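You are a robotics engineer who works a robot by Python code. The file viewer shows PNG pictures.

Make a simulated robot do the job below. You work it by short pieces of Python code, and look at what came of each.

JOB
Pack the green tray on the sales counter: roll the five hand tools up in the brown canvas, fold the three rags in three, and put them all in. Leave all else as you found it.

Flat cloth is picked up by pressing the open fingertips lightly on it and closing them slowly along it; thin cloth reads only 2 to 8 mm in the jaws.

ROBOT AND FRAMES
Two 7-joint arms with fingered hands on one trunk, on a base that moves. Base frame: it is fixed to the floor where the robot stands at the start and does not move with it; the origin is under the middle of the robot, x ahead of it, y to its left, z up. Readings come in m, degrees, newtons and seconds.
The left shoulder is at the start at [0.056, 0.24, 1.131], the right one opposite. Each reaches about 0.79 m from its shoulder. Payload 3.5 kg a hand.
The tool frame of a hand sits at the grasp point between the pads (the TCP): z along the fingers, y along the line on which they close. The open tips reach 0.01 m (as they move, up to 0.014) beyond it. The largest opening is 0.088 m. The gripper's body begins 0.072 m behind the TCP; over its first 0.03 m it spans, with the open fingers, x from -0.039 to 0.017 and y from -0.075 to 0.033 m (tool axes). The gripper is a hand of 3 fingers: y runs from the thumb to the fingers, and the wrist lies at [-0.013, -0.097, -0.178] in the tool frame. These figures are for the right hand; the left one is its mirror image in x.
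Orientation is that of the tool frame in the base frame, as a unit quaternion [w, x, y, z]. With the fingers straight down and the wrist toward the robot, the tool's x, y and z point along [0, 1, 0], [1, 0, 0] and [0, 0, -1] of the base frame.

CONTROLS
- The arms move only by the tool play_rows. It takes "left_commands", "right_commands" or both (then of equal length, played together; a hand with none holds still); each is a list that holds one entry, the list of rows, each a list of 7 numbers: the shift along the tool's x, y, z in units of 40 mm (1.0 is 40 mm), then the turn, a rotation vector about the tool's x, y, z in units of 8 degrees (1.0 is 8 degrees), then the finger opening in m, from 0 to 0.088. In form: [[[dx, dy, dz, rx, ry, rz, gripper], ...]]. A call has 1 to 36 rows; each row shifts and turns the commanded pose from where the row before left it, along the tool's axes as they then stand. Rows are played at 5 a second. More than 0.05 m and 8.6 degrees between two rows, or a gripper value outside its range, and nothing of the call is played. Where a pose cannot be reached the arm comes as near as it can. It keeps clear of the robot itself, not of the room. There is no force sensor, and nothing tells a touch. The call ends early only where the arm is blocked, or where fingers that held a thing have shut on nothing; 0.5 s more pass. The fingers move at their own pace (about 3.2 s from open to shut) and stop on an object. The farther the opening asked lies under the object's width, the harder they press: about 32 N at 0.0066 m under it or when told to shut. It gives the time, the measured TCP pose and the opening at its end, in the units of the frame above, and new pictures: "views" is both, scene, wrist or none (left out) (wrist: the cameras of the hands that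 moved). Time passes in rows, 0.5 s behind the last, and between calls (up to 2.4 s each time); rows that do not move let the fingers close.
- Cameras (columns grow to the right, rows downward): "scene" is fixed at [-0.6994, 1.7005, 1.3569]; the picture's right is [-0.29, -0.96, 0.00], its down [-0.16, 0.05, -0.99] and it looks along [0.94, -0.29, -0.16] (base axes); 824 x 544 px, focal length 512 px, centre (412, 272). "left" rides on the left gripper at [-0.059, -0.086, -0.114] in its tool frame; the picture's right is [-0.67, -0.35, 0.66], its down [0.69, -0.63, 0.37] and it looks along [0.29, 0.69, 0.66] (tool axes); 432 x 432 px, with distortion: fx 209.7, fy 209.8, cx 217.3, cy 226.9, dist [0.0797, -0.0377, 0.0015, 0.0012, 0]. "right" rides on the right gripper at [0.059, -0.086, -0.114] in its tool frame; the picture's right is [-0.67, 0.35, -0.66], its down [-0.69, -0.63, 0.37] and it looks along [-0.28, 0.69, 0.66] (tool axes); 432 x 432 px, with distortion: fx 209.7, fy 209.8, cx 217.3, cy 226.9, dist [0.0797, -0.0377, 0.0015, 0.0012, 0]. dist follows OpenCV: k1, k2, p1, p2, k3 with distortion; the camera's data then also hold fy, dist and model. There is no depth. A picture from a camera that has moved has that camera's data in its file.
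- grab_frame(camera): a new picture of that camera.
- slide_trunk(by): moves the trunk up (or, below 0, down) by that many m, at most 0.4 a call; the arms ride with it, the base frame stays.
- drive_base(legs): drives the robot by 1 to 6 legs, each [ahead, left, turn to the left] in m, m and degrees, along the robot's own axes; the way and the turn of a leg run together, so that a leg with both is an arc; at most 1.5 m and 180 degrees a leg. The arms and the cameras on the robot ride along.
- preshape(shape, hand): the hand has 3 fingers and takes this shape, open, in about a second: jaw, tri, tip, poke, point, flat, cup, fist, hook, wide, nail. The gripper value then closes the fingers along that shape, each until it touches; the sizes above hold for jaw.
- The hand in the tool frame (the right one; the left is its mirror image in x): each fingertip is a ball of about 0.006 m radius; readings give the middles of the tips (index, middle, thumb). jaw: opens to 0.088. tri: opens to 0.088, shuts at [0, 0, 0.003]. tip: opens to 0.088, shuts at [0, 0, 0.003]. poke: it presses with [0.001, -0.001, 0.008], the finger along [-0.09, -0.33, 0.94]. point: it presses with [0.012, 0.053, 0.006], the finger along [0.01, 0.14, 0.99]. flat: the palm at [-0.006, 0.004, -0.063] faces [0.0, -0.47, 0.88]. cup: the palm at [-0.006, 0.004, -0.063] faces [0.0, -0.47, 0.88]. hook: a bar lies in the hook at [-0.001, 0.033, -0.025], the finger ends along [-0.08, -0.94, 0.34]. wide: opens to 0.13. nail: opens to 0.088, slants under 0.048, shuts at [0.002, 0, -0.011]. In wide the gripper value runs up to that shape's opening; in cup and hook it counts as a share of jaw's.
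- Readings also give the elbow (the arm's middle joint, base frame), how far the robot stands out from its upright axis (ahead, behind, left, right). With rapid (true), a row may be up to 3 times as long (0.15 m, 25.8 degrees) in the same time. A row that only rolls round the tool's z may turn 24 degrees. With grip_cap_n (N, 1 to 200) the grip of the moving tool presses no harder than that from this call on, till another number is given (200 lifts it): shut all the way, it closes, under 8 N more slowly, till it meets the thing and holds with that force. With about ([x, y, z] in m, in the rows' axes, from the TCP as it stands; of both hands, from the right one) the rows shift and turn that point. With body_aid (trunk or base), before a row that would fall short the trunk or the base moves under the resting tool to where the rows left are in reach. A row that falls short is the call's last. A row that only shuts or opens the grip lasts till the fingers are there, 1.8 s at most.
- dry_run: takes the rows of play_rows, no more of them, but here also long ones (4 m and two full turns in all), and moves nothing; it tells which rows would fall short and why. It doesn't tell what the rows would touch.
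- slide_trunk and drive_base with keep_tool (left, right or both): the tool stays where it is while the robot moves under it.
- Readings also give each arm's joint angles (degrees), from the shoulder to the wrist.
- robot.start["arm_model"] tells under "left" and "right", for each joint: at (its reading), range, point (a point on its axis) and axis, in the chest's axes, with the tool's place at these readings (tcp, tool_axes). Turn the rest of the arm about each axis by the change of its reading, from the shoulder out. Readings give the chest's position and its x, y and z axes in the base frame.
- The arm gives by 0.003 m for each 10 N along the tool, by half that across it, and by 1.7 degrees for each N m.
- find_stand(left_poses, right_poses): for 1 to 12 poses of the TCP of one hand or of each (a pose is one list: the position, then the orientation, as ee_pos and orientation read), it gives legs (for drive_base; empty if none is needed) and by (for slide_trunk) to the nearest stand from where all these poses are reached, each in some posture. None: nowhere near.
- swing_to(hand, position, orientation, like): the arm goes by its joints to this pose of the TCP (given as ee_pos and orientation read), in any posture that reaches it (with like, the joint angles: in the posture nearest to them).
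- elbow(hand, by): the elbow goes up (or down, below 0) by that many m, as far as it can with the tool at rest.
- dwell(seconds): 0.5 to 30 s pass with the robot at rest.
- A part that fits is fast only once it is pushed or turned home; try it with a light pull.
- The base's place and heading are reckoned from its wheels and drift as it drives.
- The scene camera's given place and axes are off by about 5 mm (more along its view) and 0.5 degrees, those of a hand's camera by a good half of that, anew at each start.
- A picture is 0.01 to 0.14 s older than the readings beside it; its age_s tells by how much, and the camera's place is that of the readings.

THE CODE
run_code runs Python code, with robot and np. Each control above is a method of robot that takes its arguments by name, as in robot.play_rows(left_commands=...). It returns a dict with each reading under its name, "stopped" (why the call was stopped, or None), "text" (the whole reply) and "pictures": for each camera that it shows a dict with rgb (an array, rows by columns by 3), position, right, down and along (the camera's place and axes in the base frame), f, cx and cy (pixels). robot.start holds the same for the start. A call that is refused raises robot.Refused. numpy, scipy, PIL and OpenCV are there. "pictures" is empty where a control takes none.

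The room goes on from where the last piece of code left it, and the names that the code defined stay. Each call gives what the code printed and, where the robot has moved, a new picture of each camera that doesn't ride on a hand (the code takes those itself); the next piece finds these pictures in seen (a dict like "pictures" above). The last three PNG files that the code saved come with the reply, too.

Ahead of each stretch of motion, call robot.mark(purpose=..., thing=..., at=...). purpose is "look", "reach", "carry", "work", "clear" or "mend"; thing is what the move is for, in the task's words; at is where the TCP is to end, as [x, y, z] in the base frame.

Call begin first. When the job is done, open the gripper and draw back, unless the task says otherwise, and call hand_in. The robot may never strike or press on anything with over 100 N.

Request:
begin()

```text
The code runs in /workdir/runs/start0.
time_s: 0.0
left_ee_pos: [0.4011, 0.3929, 1.1304]
left_orientation: [0.001, 0.706, 0.708, 0.0]
left_finger_gap: 0.0876
left_shape: jaw
left_fingertips: [[-0.0049, 0.0491, 0.0013], [0.0089, 0.0496, 0.0032], [0.0005, -0.0513, 0.001]]
left_joint angles: [0.5, 95.7, 42.3, 119.8, 123.7, -102.8, 65.9]
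left_elbow: [0.085, 0.538, 1.176]
right_ee_pos: [0.405, -0.0089, 1.1411]
right_orientation: [0.0, 0.707, 0.707, 0.0]
right_finger_gap: 0.0876
right_shape: jaw
right_fingertips: [[0.0051, 0.0494, 0.0017], [-0.0092, 0.0502, 0.003], [-0.0009, -0.0501, 0.0007]]
right_joint angles: [132.8, 50.2, -81.5, 118.9, -121.5, 102.8, -114.0]
right_elbow: [0.3, -0.31, 1.346]
trunk travel left (down, up): [-0.213, 0.241]
robot x, y, heading: [-0.0008, 0.0023, 0.1]
stands out: [0.47, 0.23, 0.61, 0.36]
chest position: [0.0192, 0.0016, 1.1359]
chest axes: [[0.9877, -0.0002, -0.1562], [0.0, 1.0, -0.0014], [0.1562, 0.0014, 0.9877]]
at 0 s; pictures: scene
```

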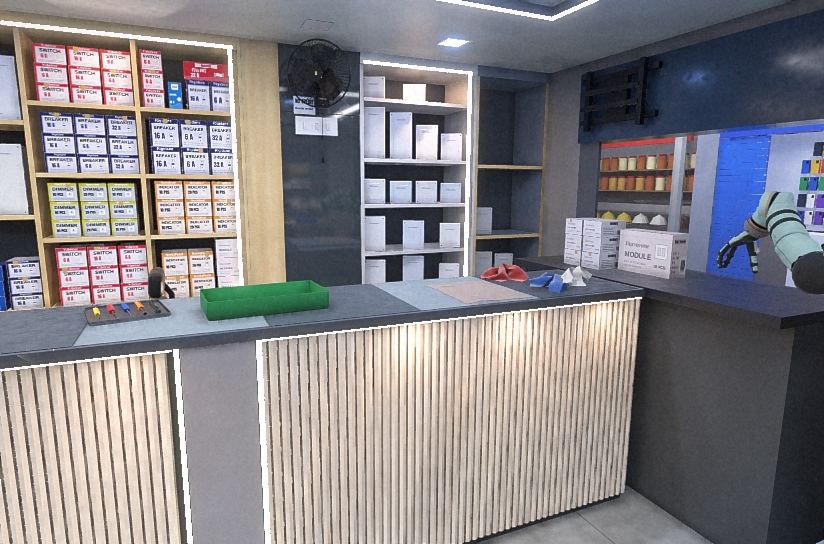

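```python
from PIL import Image
import cv2
print(robot.start.keys())
print({k:v for k,v in robot.start.items() if k not in('pictures','text')})
def save(name,rgb,scale=1,crop=None):
    im=Image.fromarray(rgb)
    if crop: im=im.crop(crop)
    if scale!=1: im=im.resize((int(im.width*scale),int(im.height*scale)),Image.LANCZOS)
    im.save(name)
fr={c:robot.grab_frame(camera=c) for c in('scene','left','right')}
print(fr['scene'].keys())
print({k:v for k,v in fr['left'].items() if k!='pictures'})
```

```text
dict_keys(['stopped', 'text', 'time_s', 'left_ee_pos', 'left_orientation', 'left_finger_gap', 'left_shape', 'left_fingertips', 'left_joint angles', 'left_elbow', 'right_ee_pos', 'right_orientation', 'right_finger_gap', 'right_shape', 'right_fingertips', 'right_joint angles', 'right_elbow', 'trunk travel left (down, up)', 'robot x, y, heading', 'stands out', 'chest position', 'chest axes', 'pictures', 'arm_model'])
{'stopped': None, 'time_s': 0.0, 'left_ee_pos': [0.4011, 0.3929, 1.1304], 'left_orientation': [0.001, 0.706, 0.708, 0.0], 'left_finger_gap': 0.0876, 'left_shape': 'jaw', 'left_fingertips': [[-0.0049, 0.0491, 0.0013], [0.0089, 0.0496, 0.0032], [0.0005, -0.0513, 0.001]], 'left_joint angles': [0.5, 95.7, 42.3, 119.8, 123.7, -102.8, 65.9], 'left_elbow': [0.085, 0.538, 1.176], 'right_ee_pos': [0.405, -0.0089, 1.1411], 'right_orientation': [0.0, 0.707, 0.707, 0.0], 'right_finger_gap': 0.0876, 'right_shape': 'jaw', 'right_fingertips': [[0.0051, 0.0494, 0.0017], [-0.0092, 0.0502, 0.003], [-0.0009, -0.0501, 0.0007]], 'right_joint angles': [132.8, 50.2, -81.5, 118.9, -121.5, 102.8, -114.0], 'right_elbow': [0.3, -0.31, 1.346], 'trunk travel left (down, up)': [-0.213, 0.241], 'robot x, y, heading': [-0.0008, 0.0023, 0.1], 'stands out': [0.47, 0.23, 0.61, 0.36], 'chest position':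 [0.0192, 0.0016, 1.1359], 'chest axes': [[0.9877, -0.0002, -0.1562], [0.0, 1.0, -0.0014], [0.1562, 0.0014, 0.9877]], 'arm_model': {'left': {'at': [0.53, 95.66, 42.28, 119.76, 123.69, -102.8, 65.94], 'range': [[-66.0, 170.0], [-23.0, 147.0], [-147.0, 147.0], [2.0, 144.0], [-164.0, 164.0], [-164.0, 164.0], [-172.0, 172.0]], 'point': [[0.037, 0.1714, 0.0011], [0.0372, 0.2388, 0.0012], [0.0373, 0.3287, 0.0102], [0.0588, 0.5365, 0.0509], [0.1274, 0.5097, 0.1124], [0.2508, 0.4021, 0.2171], [0.2904, 0.4022, 0.179]], 'axis': [[0.0009, -0.9549, -0.2968], [0.9999, -0.0025, 0.0113], [-0.0014, -0.995, -0.1], [0.6812, 0.0723, -0.7285], [-0.6348, 0.554, -0.5387], [-0.9074, -0.3552, -0.2245], [-0.7217, -0.002, 0.6922]], 'slides': [False, False, False, False, False, False, False], 'tcp': [0.3748, 0.3897, 0.057], 'tool_axes': [[-0.0025, 1.0, 0.0004], [0.9872, 0.0024, 0.1598], [0.1598, 0.0007, -0.9872]]}, 'right': {'at': [132.83, 50.2, -81.5, 118.87, -121.51, 102.85, -113.97], 'range': [[-66.0, 170.0], [-23.0, 147.0], [-147.0, 147.0], [2.0, 144.0], [-164.0, 164.0], [-164.0, 164.0], [-172.0, 172.0]], 'point': [[0.0371, -0.1746, 0.0006], [0.0516, -0.2321, 0.0326], [0.107, -0.264, 0.0964], [0.2448, -0.3114, 0.2514], [0.2609, -0.2171, 0.2579], [0.2534, -0.0253, 0.2274], [0.293, -0.0251, 0.1892]], 'axis': [[-0.0005, -0.9557, 0.2942], [0.6816, -0.2156, -0.6992], [0.6133, -0.3528, 0.7066], [-0.7331, 0.0787, 0.6756], [-0.0387, 0.9869, -0.1569], [-0.1888, 0.3538, -0.9161], [0.7204, 0.0025, -0.6935]], 'slides': [False, False, False, False, False, False, False], 'tcp': [0.3771, -0.012, 0.0671], 'tool_axes': [[-0.0011, 1.0, 0.0025], [0.9874, 0.0007, 0.158], [0.158, 0.0026, -0.9874]]}}}
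dict_keys(['stopped', 'text', 'taken', 'pictures'])
{'stopped': None, 'text': 'taken', 'taken': ''}
at 0 s; pictures: none, as the robot has not moved
```

```python
for c in fr:
    p=fr[c]['pictures'][c]
    print(c,{k:v for k,v in p.items() if k!='rgb'})
S=fr['scene']['pictures']['scene']
save('a.png',S['rgb'],4,(440,220,700,330))
save('b.png',S['rgb'],4,(60,245,340,355))
save('c.png',np.hstack([fr[c]['pictures'][c]['rgb'] for c in('left','right')]),2)
```

```text
scene {'position': array([-0.6994,  1.7005,  1.3569]), 'right': array([-0.2892, -0.9573,  0.    ]), 'down': array([-0.1561,  0.0472, -0.9866]), 'along': array([ 0.9445, -0.2854, -0.163 ]), 'f': 512.0, 'cx': 412.0, 'cy': 272.0, 'age_s': 0.096}
left {'position': array([0.316 , 0.3336, 1.2449]), 'right': array([-0.3447, -0.6731, -0.6543]), 'down': array([-0.6305,  0.6824, -0.3699]), 'along': array([ 0.6955,  0.2851, -0.6596]), 'f': 209.7, 'cx': 217.3, 'cy': 226.9, 'fy': 209.8, 'dist': array([ 0.0797, -0.0377,  0.0015,  0.0012,  0.    ]), 'model': 'radial', 'age_s': 0.097}
right {'position': array([0.3202, 0.0497, 1.2555]), 'right': array([ 0.3488, -0.6684,  0.657 ]), 'down': array([-0.6283, -0.6869, -0.3654]), 'along': array([ 0.6955, -0.2853, -0.6595]), 'f': 209.7, 'cx': 217.3, 'cy': 226.9, 'fy': 209.8, 'dist': array([ 0.0797, -0.0377,  0.0015,  0.0012,  0.    ]), 'model': 'radial', 'age_s': 0.1}
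at 0 s; pictures: a.png, b.png, c.png
```

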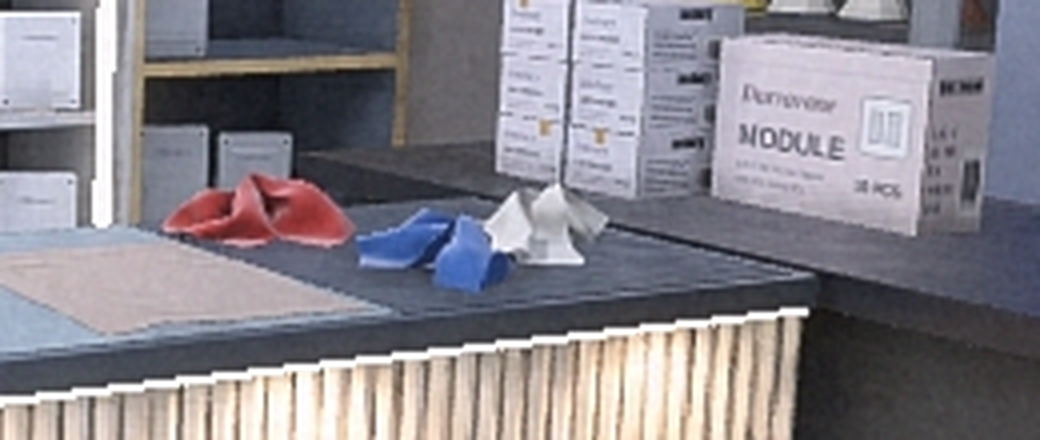

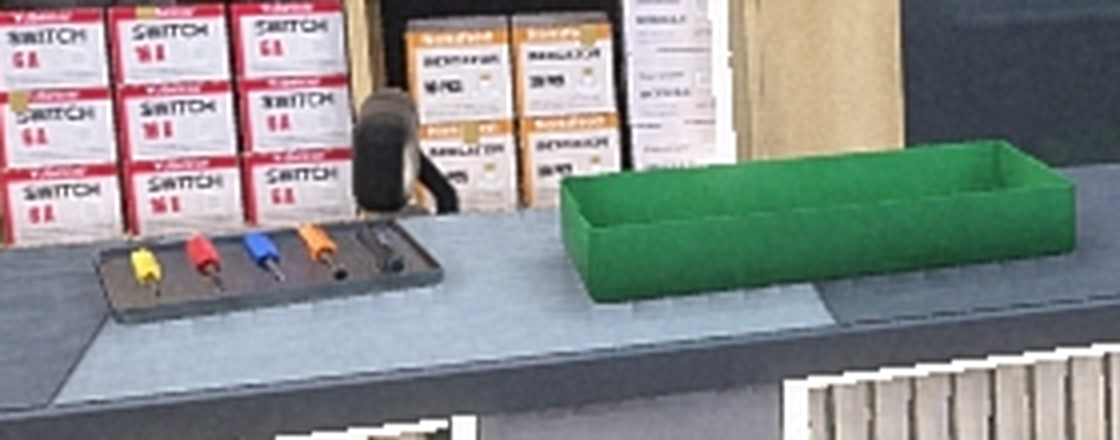

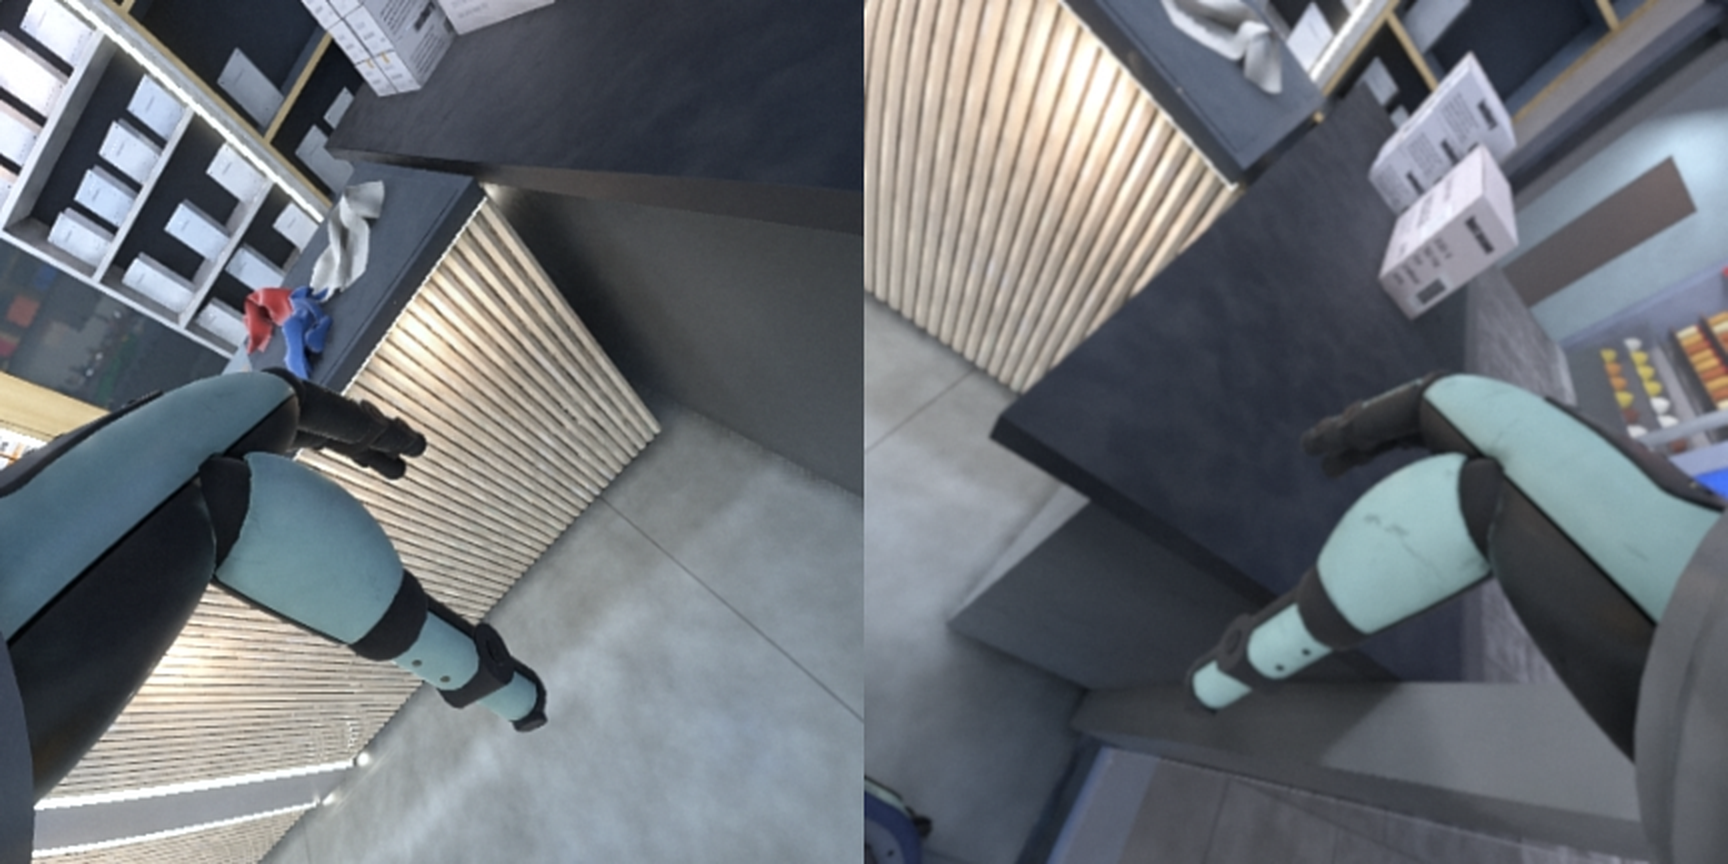

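```python
def ray(p,u,v):
    if 'dist' in p and p['dist'] is not None:
        K=np.array([[p['f'],0,p['cx']],[0,p.get('fy',p['f']),p['cy']],[0,0,1]])
        x,y=cv2.undistortPointsIter(np.array([[[u,v]]],float),K,np.array(p['dist'],float),None,None,(3,50,1e-9))[0,0]
    else:
        x,y=(u-p['cx'])/p['f'],(v-p['cy'])/p['f']
    d=x*np.array(p['right'])+y*np.array(p['down'])+np.array(p['along'])
    return np.array(p['position'],float),d/np.linalg.norm(d)
def onz(p,u,v,z):
    o,d=ray(p,u,v); return o+d*(z-o[2])/d[2]
def tri(*obs):
    A=np.zeros((3,3));b=np.zeros(3);R=[]
    for p,u,v in obs:
        o,d=ray(p,u,v);M=np.eye(3)-np.outer(d,d);A+=M;b+=M@o;R.append((o,M))
    X=np.linalg.solve(A,b)
    return X,[float(np.linalg.norm(M@(X-o))) for o,M in R]
def proj(p,X):
    X=np.atleast_2d(np.array(X,float))-np.array(p['position'])
    z=X@np.array(p['along']);x=X@np.array(p['right'])/z;y=X@np.array(p['down'])/z
    if 'dist' in p and p['dist'] is not None:
        k1,k2,p1,p2,k3=p['dist'];r2=x*x+y*y;k=1+k1*r2+k2*r2*r2+k3*r2**3
        x,y=x*k+2*p1*x*y+p2*(r2+2*x*x),y*k+p1*(r2+2*y*y)+2*p2*x*y
    return np.stack([p['f']*x+p['cx'],p.get('fy',p['f'])*y+p['cy']],-1)
np.set_printoptions(precision=4,suppress=True,linewidth=160)
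L=fr['left']['pictures']['left'];R=fr['right']['pictures']['right']
print(tri((S,643.5,288.5),(L,238,88.5),(R,(1240-864)/2,171/2)))
print(tri((S,641,298),(L,243,99),(R,(1236-864)/2,186/2)))
print('floor',onz(S,625,492,0),onz(L,329,216,0),onz(S,470,543,0))
print('side counter corner',tri((S,781,318),(R,(1000-864)/2,412/2)))
```

```text
(array([0.9781, 0.2056, 0.9463]), [0.008286384800341832, 0.007420041482724294, 0.006647617836913497])
(array([0.9953, 0.2045, 0.9086]), [0.002262135067593826, 0.005627223162948806, 0.003702843648349922])
floor [1.0509 0.1669 0.    ] [1.0107 0.2054 0.    ] [0.9425 0.97   0.    ]
side counter corner (array([0.4709, 0.1217, 0.9466]), [0.003319495618242845, 0.0033194956182427404])
at 0 s; pictures: none, as the robot has not moved
```

```python
def topdown(p,z,xr,yr,res=0.002,grid=0.1):
    # image up = +x, image left = +y
    xs=np.arange(xr[1],xr[0],-res);ys=np.arange(yr[1],yr[0],-res)
    Y,X=np.meshgrid(ys,xs);P=np.stack([X.ravel(),Y.ravel(),np.full(X.size,z)],-1)
    uv=proj(p,P).reshape(X.shape+(2,)).astype(np.float32)
    rel=P-np.array(p['position']);dz=rel@np.array(p['along']);rr=np.linalg.norm(rel,axis=1)
    bad=(dz/rr<0.5).reshape(X.shape);uv[bad]=-10
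    im=cv2.remap(p['rgb'],uv[...,0],uv[...,1],cv2.INTER_CUBIC)
    if grid:
        ov=im.copy()
        for gx in np.arange(np.ceil(xr[0]/grid)*grid,xr[1],grid):
            r=int(round((xr[1]-gx)/res));cv2.line(ov,(0,r),(im.shape[1],r),(255,255,0),1)
        for gy in np.arange(np.ceil(yr[0]/grid)*grid,yr[1],grid):
            c=int(round((yr[1]-gy)/res));cv2.line(ov,(c,0),(c,im.shape[0]),(255,255,0),1)
        im=cv2.addWeighted(ov,0.3,im,0.7,0)
        for gx in np.arange(np.ceil(xr[0]/grid)*grid,xr[1],grid):
            r=int(round((xr[1]-gx)/res));cv2.putText(im,'%.2f'%gx,(2,r-2),0,0.4,(255,255,0),1)
        for gy in np.arange(np.ceil(yr[0]/grid)*grid,yr[1],grid):
            c=int(round((yr[1]-gy)/res));cv2.putText(im,'%.2f'%gy,(c+2,12),0,0.4,(255,255,0),1)
    return im
save('a.png',topdown(S,0.948,(0.3,1.7),(-0.2,2.3),0.0016))
for n,(u,v) in dict(c_near_l=(466,303.5),c_near_r=(537,297.5),c_far_r=(484,281),c_far_l=(425,285),tray_nl=(208,320),tray_nr=(328.5,308),e1=(0,357),e2=(640,288),f1=(0,311),f2=(400,281),tt1=(90,325),tt2=(171,315),tt3=(85,310)).items(): print(n,onz(S,u,v,0.948))
```

```text
c_near_l [0.9537 0.9996 0.948 ]
c_near_r [0.9701 0.7044 0.948 ]
c_far_r [1.3437 0.75   0.948 ]
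c_far_l [1.3298 1.0297 0.948 ]
tray_nl [0.9732 1.8613 0.948 ]
tray_nr [1.0263 1.4789 0.948 ]
e1 [0.7412 2.3171 0.948 ]
e2 [1.0111 0.2022 0.948 ]
f1 [1.3014 2.5393 0.948 ]
f2 [1.4513 1.1062 0.948 ]
tt1 [1.0129 2.1964 0.948 ]
tt2 [1.076  1.9819 0.948 ]
tt3 [1.2352 2.2709 0.948 ]
at 0 s; pictures: a.png
```

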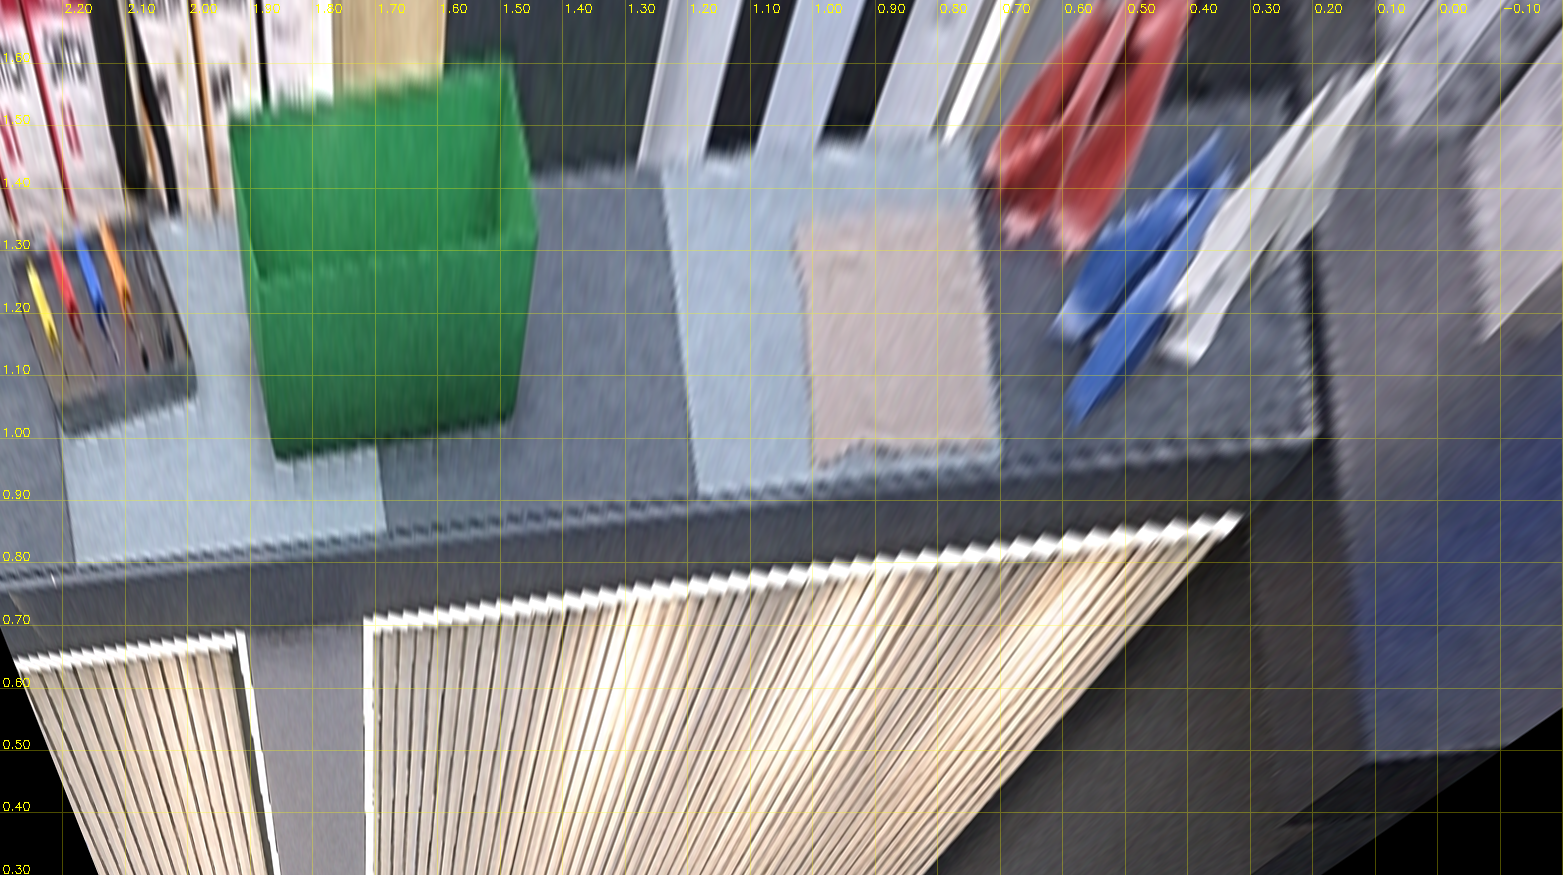

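```python
for z in(0.05,0.15,0.3): print(onz(R,33,411,z),onz(R,5,390,z))
save('a.png',S['rgb'],5,(0,280,260,400))
save('b.png',S['rgb'],8,(70,285,190,335))
print(robot.start['text'])
import inspect
print([m for m in dir(robot) if not m.startswith('_')])
```

```text
[ 0.2168 -0.1854  0.05  ] [ 0.2302 -0.0607  0.05  ]
[ 0.2254 -0.1659  0.15  ] [ 0.2377 -0.0516  0.15  ]
[ 0.2383 -0.1366  0.3   ] [ 0.2489 -0.0378  0.3   ]
time_s: 0.0
left_ee_pos: [0.4011, 0.3929, 1.1304]
left_orientation: [0.001, 0.706, 0.708, 0.0]
left_finger_gap: 0.0876
left_shape: jaw
left_fingertips: [[-0.0049, 0.0491, 0.0013], [0.0089, 0.0496, 0.0032], [0.0005, -0.0513, 0.001]]
left_joint angles: [0.5, 95.7, 42.3, 119.8, 123.7, -102.8, 65.9]
left_elbow: [0.085, 0.538, 1.176]
right_ee_pos: [0.405, -0.0089, 1.1411]
right_orientation: [0.0, 0.707, 0.707, 0.0]
right_finger_gap: 0.0876
right_shape: jaw
right_fingertips: [[0.0051, 0.0494, 0.0017], [-0.0092, 0.0502, 0.003], [-0.0009, -0.0501, 0.0007]]
right_joint angles: [132.8, 50.2, -81.5, 118.9, -121.5, 102.8, -114.0]
right_elbow: [0.3, -0.31, 1.346]
trunk travel left (down, up): [-0.213, 0.241]
robot x, y, heading: [-0.0008, 0.0023, 0.1]
stands out: [0.47, 0.23, 0.61, 0.36]
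chest position: [0.0192, 0.0016, 1.1359]
chest axes: [[0.9877, -0.0002, -0.1562], [0.0, 1.0, -0.0014], [0.1562, 0.0014, 0.9877]]
['Refused', 'start']
at 0 s; pictures: a.png, b.png
```

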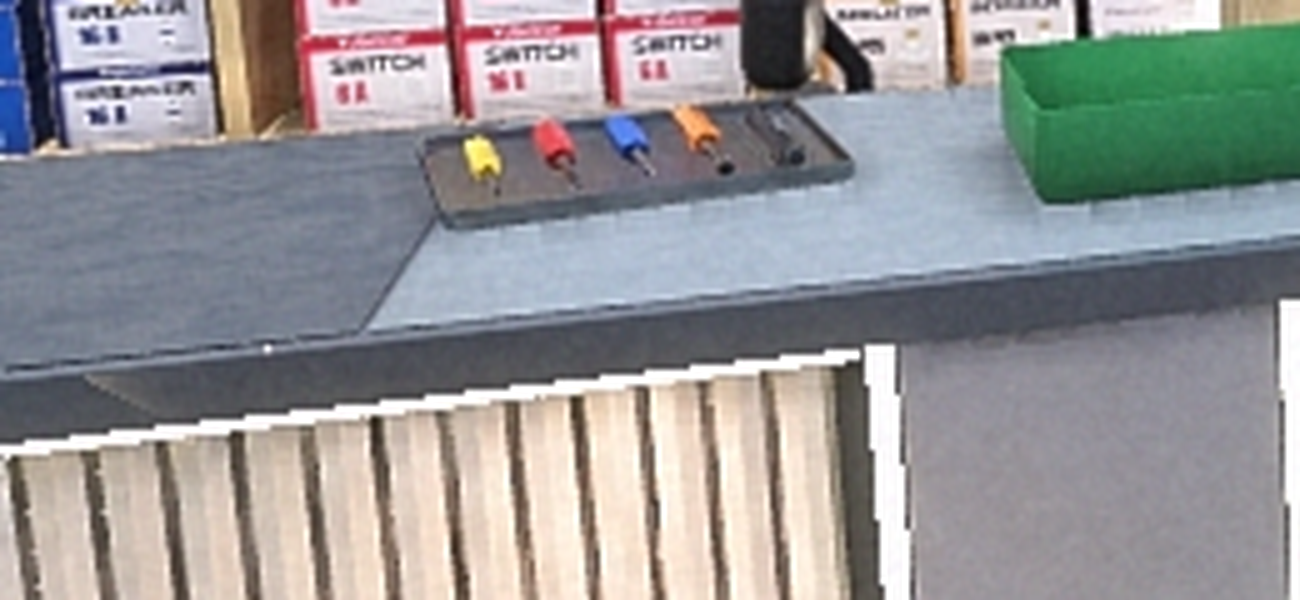

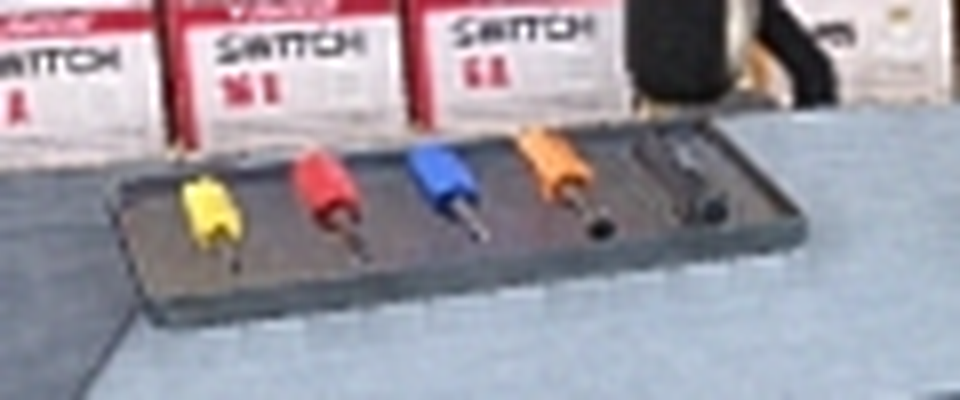

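```python
from scipy.spatial.transform import Rotation as Rot, Slerp
from scipy.optimize import least_squares
AM=robot.start['arm_model']
ST=dict(robot.start)
def upd(r):
    for k,v in r.items():
        if k not in('pictures','text'): ST[k]=v
    return r
def q2R(q): return Rot.from_quat([q[1],q[2],q[3],q[0]]).as_matrix()
def R2q(M):
    x,y,z,w=Rot.from_matrix(M).as_quat(); return [float(w),float(x),float(y),float(z)]
def pose(h): return np.array(ST[h+'_ee_pos'],float),q2R(ST[h+'_orientation'])
def fk(h,q,chest=None):
    m=AM[h];Rm=np.eye(3);t=np.zeros(3);pts=[]
    for i in range(7):
        a=np.array(m['axis'][i]);p=np.array(m['point'][i]);pts.append(Rm@p+t)
        Ri=Rot.from_rotvec(a/np.linalg.norm(a)*np.radians(q[i]-m['at'][i])).as_matrix()
        t=Rm@(p-Ri@p)+t;Rm=Rm@Ri
    P=Rm@np.array(m['tcp'])+t;Rt=Rm@np.array(m['tool_axes']).T
    cp,cR=chest if chest else (np.array(ST['chest position']),np.array(ST['chest axes']).T)
    return cR@P+cp,cR@Rt,np.array([cR@p+cp for p in pts])
def ik(h,P,Rt,q0,chest=None,w=0.0003):
    rg=np.array(AM[h]['range']);q0=np.clip(np.array(q0,float),rg[:,0]+3.01,rg[:,1]-3.01)
    def f(q):
        p,Rr,_=fk(h,q,chest)
        return np.r_[p-P,0.2*Rot.from_matrix(Rr@Rt.T).as_rotvec(),w*np.radians(q-q0)]
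    s=least_squares(f,q0,bounds=(rg[:,0]+3,rg[:,1]-3),max_nfev=60)
    e=f(s.x);return s.x,np.linalg.norm(e[:3]),np.degrees(np.linalg.norm(e[3:6])/0.2)
for h in('left','right'):
    p,Rr,pts=fk(h,ST[h+'_joint angles']);print(p,ST[h+'_ee_pos']);print(Rr);print(pts)
R0=np.array([[0,1,0],[1,0,0],[0,0,-1.]]).T
def Rz(a): return Rot.from_euler('z',a,degrees=True).as_matrix()
def Ry(a): return Rot.from_euler('y',a,degrees=True).as_matrix()
def Rx(a): return Rot.from_euler('x',a,degrees=True).as_matrix()
for (u,v) in[(0,373/5+280),(363/5,333/5+280),(1299/5,240/5+280),(420,311.5),(640,288.5)]: print(onz(S,u,v,0.948))
```

```text
[0.3982 0.3911 1.1331] [0.4011, 0.3929, 1.1304]
[[-0.0012  1.      0.0033]
 [ 1.      0.0012  0.0007]
 [ 0.0008  0.0033 -1.    ]]
[[0.0559 0.173  1.131 ]
 [0.0561 0.2404 1.1309]
 [0.0576 0.3303 1.1398]
 [0.0852 0.5381 1.1764]
 [0.1626 0.5113 1.2265]
 [0.3008 0.4037 1.3106]
 [0.3339 0.4037 1.2668]]
[ 0.4021 -0.0104  1.143 ] [0.405, -0.0089, 1.1411]
[[-0.0021  0.9999  0.0014]
 [ 1.      0.0021  0.0008]
 [ 0.0009  0.0014 -0.9999]]
[[ 0.0559 -0.173   1.1309]
 [ 0.0753 -0.2305  1.1604]
 [ 0.14   -0.2623  1.2147]
 [ 0.3003 -0.3095  1.3463]
 [ 0.3172 -0.2152  1.35  ]
 [ 0.305  -0.0235  1.3207]
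 [ 0.3381 -0.0233  1.2768]]
[0.7628 2.3256 0.948 ]
[0.7849 2.1751 0.948 ]
[0.8302 1.707  0.948 ]
[0.8874 1.1931 0.948 ]
[1.0023 0.2097 0.948 ]
at 0 s; pictures: none, as the robot has not moved
```

```python
TH=6.45;RC=Rz(TH)
def C2B(p): return RC@np.array(p,float)
def B2C(p): return RC.T@np.array(p,float)
def camC(p):
    q=dict(p)
    for k in('position','right','down','along'): q[k]=B2C(p[k])
    return q
def grab(c): return camC(robot.grab_frame(camera=c)['pictures'][c])
def baseC():
    x,y,a=ST['robot x, y, heading'];p=B2C([x,y,0]);return np.array([p[0],p[1],a-TH])
def poseC(h):
    p,Rr=pose(h);return B2C(p),RC.T@Rr
def mark(purpose,thing,at): robot.mark(purpose=purpose,thing=thing,at=[round(float(v),4) for v in C2B(at)])
def status():
    print('t',ST['time_s'],'stopped',ST['stopped'],'baseC',baseC(),'chest',B2C(ST['chest position']),'trunk',ST['trunk travel left (down, up)'],'out',ST['stands out'])
    for h in('left','right'):
        p,Rr=poseC(h);print(' ',h,p,'y',Rr[:,1].round(2),'z',Rr[:,2].round(2),'gap',ST[h+'_finger_gap'],ST[h+'_joint angles'],'elb',B2C(ST[h+'_elbow']).round(3))
mark('reach','hand tools',[0.95,1.0,1.13])
r=upd(robot.drive_base(legs=[[0.12,0.42,6.35],[0.385,0.215,0]]))
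status()
L1,R1,S1=grab('left'),grab('right'),grab('scene')
save('c.png',np.hstack([L1['rgb'],R1['rgb']]),2)
save('a.png',np.vstack([topdown(p,0.948,(0.95,1.65),(0.0,1.4),0.001) for p in(L1,R1)]))
```

```text
t 5.4 stopped None baseC [0.5392 0.6357 0.25  ] chest [0.5632 0.6387 1.1358] trunk [-0.213, 0.241] out [0.47, 0.26, 0.61, 0.36]
  left [0.9434 1.0324 1.1296] y [ 1.    0.01 -0.  ] z [-0. -0. -1.] gap 0.0876 [0.6, 95.7, 42.2, 119.6, 123.8, -102.8, 65.8] elb [0.626 1.175 1.176]
  right [0.9494 0.6305 1.1401] y [ 1.    0.01 -0.  ] z [-0. -0. -1.] gap 0.0876 [132.8, 50.1, -81.6, 118.7, -121.5, 102.8, -114.1] elb [0.845 0.329 1.346]
at 5 s; pictures: scene, c.png, a.png
```

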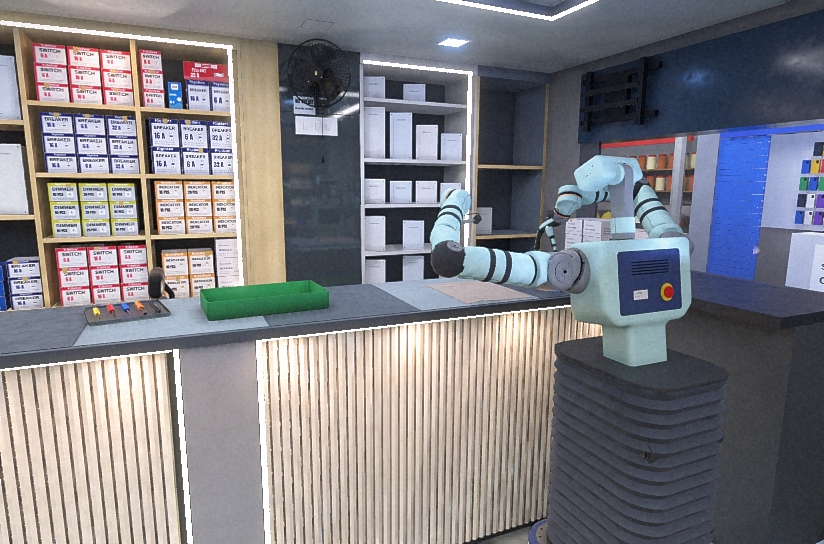

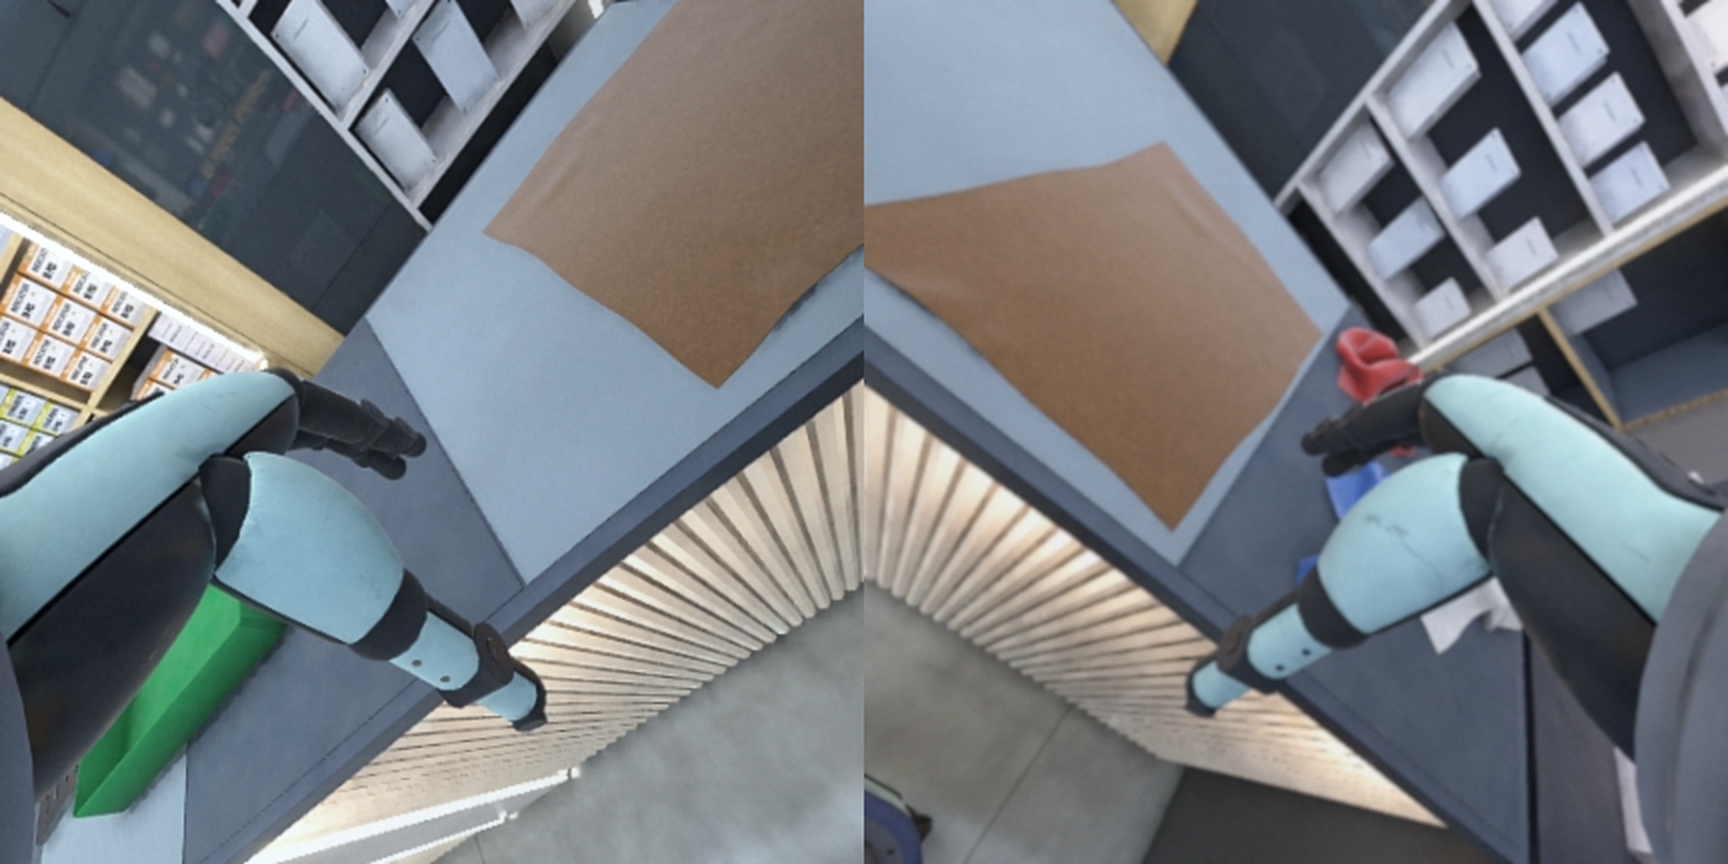

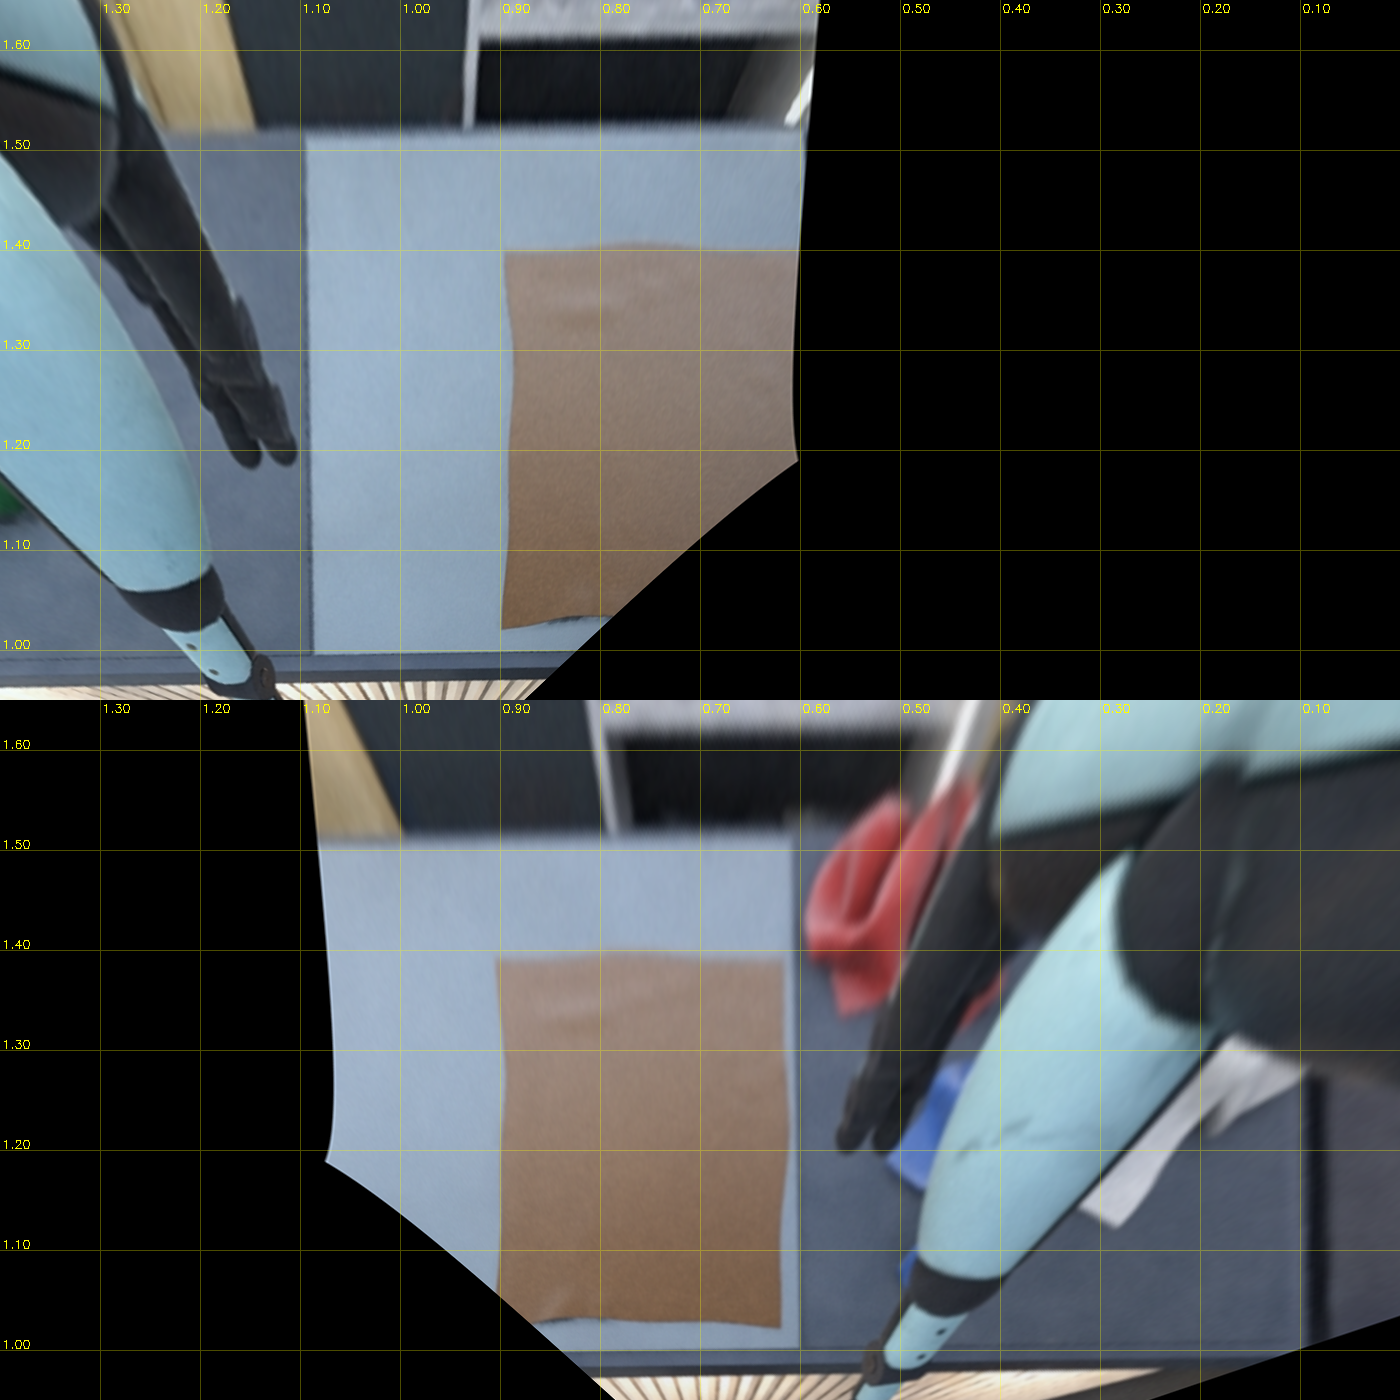

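```python
print(tri((L1,484/2,232/2),(R1,(1164-864)/2,142/2)), tri((L1,366/2,319/2),(S1,362,285)))
for p,uv in[(L1,[(484,232),(718,389)]),(R1,[(1164-864,142),(1322-864,336),(1174-864,531)])]:
    for u,v in uv: print(onz(p,u/2-.25,v/2-.25,0.95))
S0=camC(S)
for u,v in[(466,303.5),(537,297.5),(484,281),(425,285),(208,320),(328.5,308),(90,325),(171,315),(96,311),(111,309),(125,307),(139,305),(154,304)]: print('scene',u,v,onz(S0,u,v,0.95))
# robot column
print('column top front-left', tri((S1,556,343),(S1,556,343.01))[0] if False else onz(S1,556,343,0.85),onz(S1,727,374,0.85),onz(S1,690,392,0.85))
```

```text
(array([1.3759, 0.8974, 0.9564]), [0.0004315152041550078, 0.00043151520415539234]) (array([1.554 , 1.1096, 0.9349]), [0.011893319570923834, 0.011893319570923684])
[1.3902 0.8955 0.95  ]
[1.0192 0.8992 0.95  ]
[1.386  0.9022 0.95  ]
[1.3819 0.616  0.95  ]
[1.0224 0.619  0.95  ]
scene 466 303.5 [1.0523 0.8904 0.95  ]
scene 537 297.5 [1.0355 0.5967 0.95  ]
scene 484 281 [1.41   0.6001 0.95  ]
scene 425 285 [1.4275 0.8782 0.95  ]
scene 208 320 [1.1679 1.7403 0.95  ]
scene 328.5 308 [1.1777 1.3562 0.95  ]
scene 90 325 [1.2446 2.0672 0.95  ]
scene 171 315 [1.2831 1.848  0.95  ]
scene 96 311 [1.4418 2.0797 0.95  ]
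scene 111 309 [1.4547 2.0376 0.95  ]
scene 125 307 [1.4694 1.9973 0.95  ]
scene 139 305 [1.4846 1.9557 0.95  ]
scene 154 304 [1.4813 1.9083 0.95  ]
column top front-left [0.8057 0.6877 0.85  ] [0.3894 0.4401 0.85  ] [0.3407 0.6452 0.85  ]
at 5 s; pictures: none, as the robot has not moved
```

```python
def drive_to(X,Y,a=0.0,via=None,**kw):
    b=baseC();legs=[]
    for (x,y,aa) in (via or [])+[(X,Y,a)]:
        d=Rz(-(b[2]+aa)/2)@np.array([x-b[0],y-b[1],0]);legs.append([float(d[0]),float(d[1]),float(aa-b[2])]);b=np.array([x,y,aa])
    r=upd(robot.drive_base(legs=legs,**kw));sync();return r
CMD={}
def sync(hs=('left','right')):
    for h in hs:
        p,Rr=poseC(h);CMD[h]=[p,Rr,CMD[h][2] if h in CMD else 0.088]
sync()
mark('reach','hand tools',[1.09,1.96,1.14])
drive_to(0.685,1.96)
status()
L2,R2,S2=grab('left'),grab('right'),grab('scene')
save('c.png',np.hstack([L2['rgb'],R2['rgb']]),2)
save('a.png',np.vstack([topdown(p,0.952,(0.95,1.65),(1.2,2.6),0.001) for p in(L2,R2)]))
```

```text
t 12.2 stopped None baseC [ 0.7019  1.9789 -1.05  ] chest [0.7202 1.9771 1.1359] trunk [-0.213, 0.241] out [0.47, 0.26, 0.61, 0.36]
  left [1.1076 2.363  1.1311] y [ 1.   -0.01 -0.  ] z [-0. -0. -1.] gap 0.0876 [0.5, 95.7, 42.3, 119.7, 123.8, -102.8, 65.9] elb [0.794 2.514 1.177]
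  right [1.106  1.9614 1.1406] y [ 1.   -0.01 -0.  ] z [-0.  0. -1.] gap 0.0876 [132.8, 50.1, -81.6, 118.8, -121.5, 102.8, -114.0] elb [0.998 1.663 1.346]
at 12 s; pictures: scene, c.png, a.png
```

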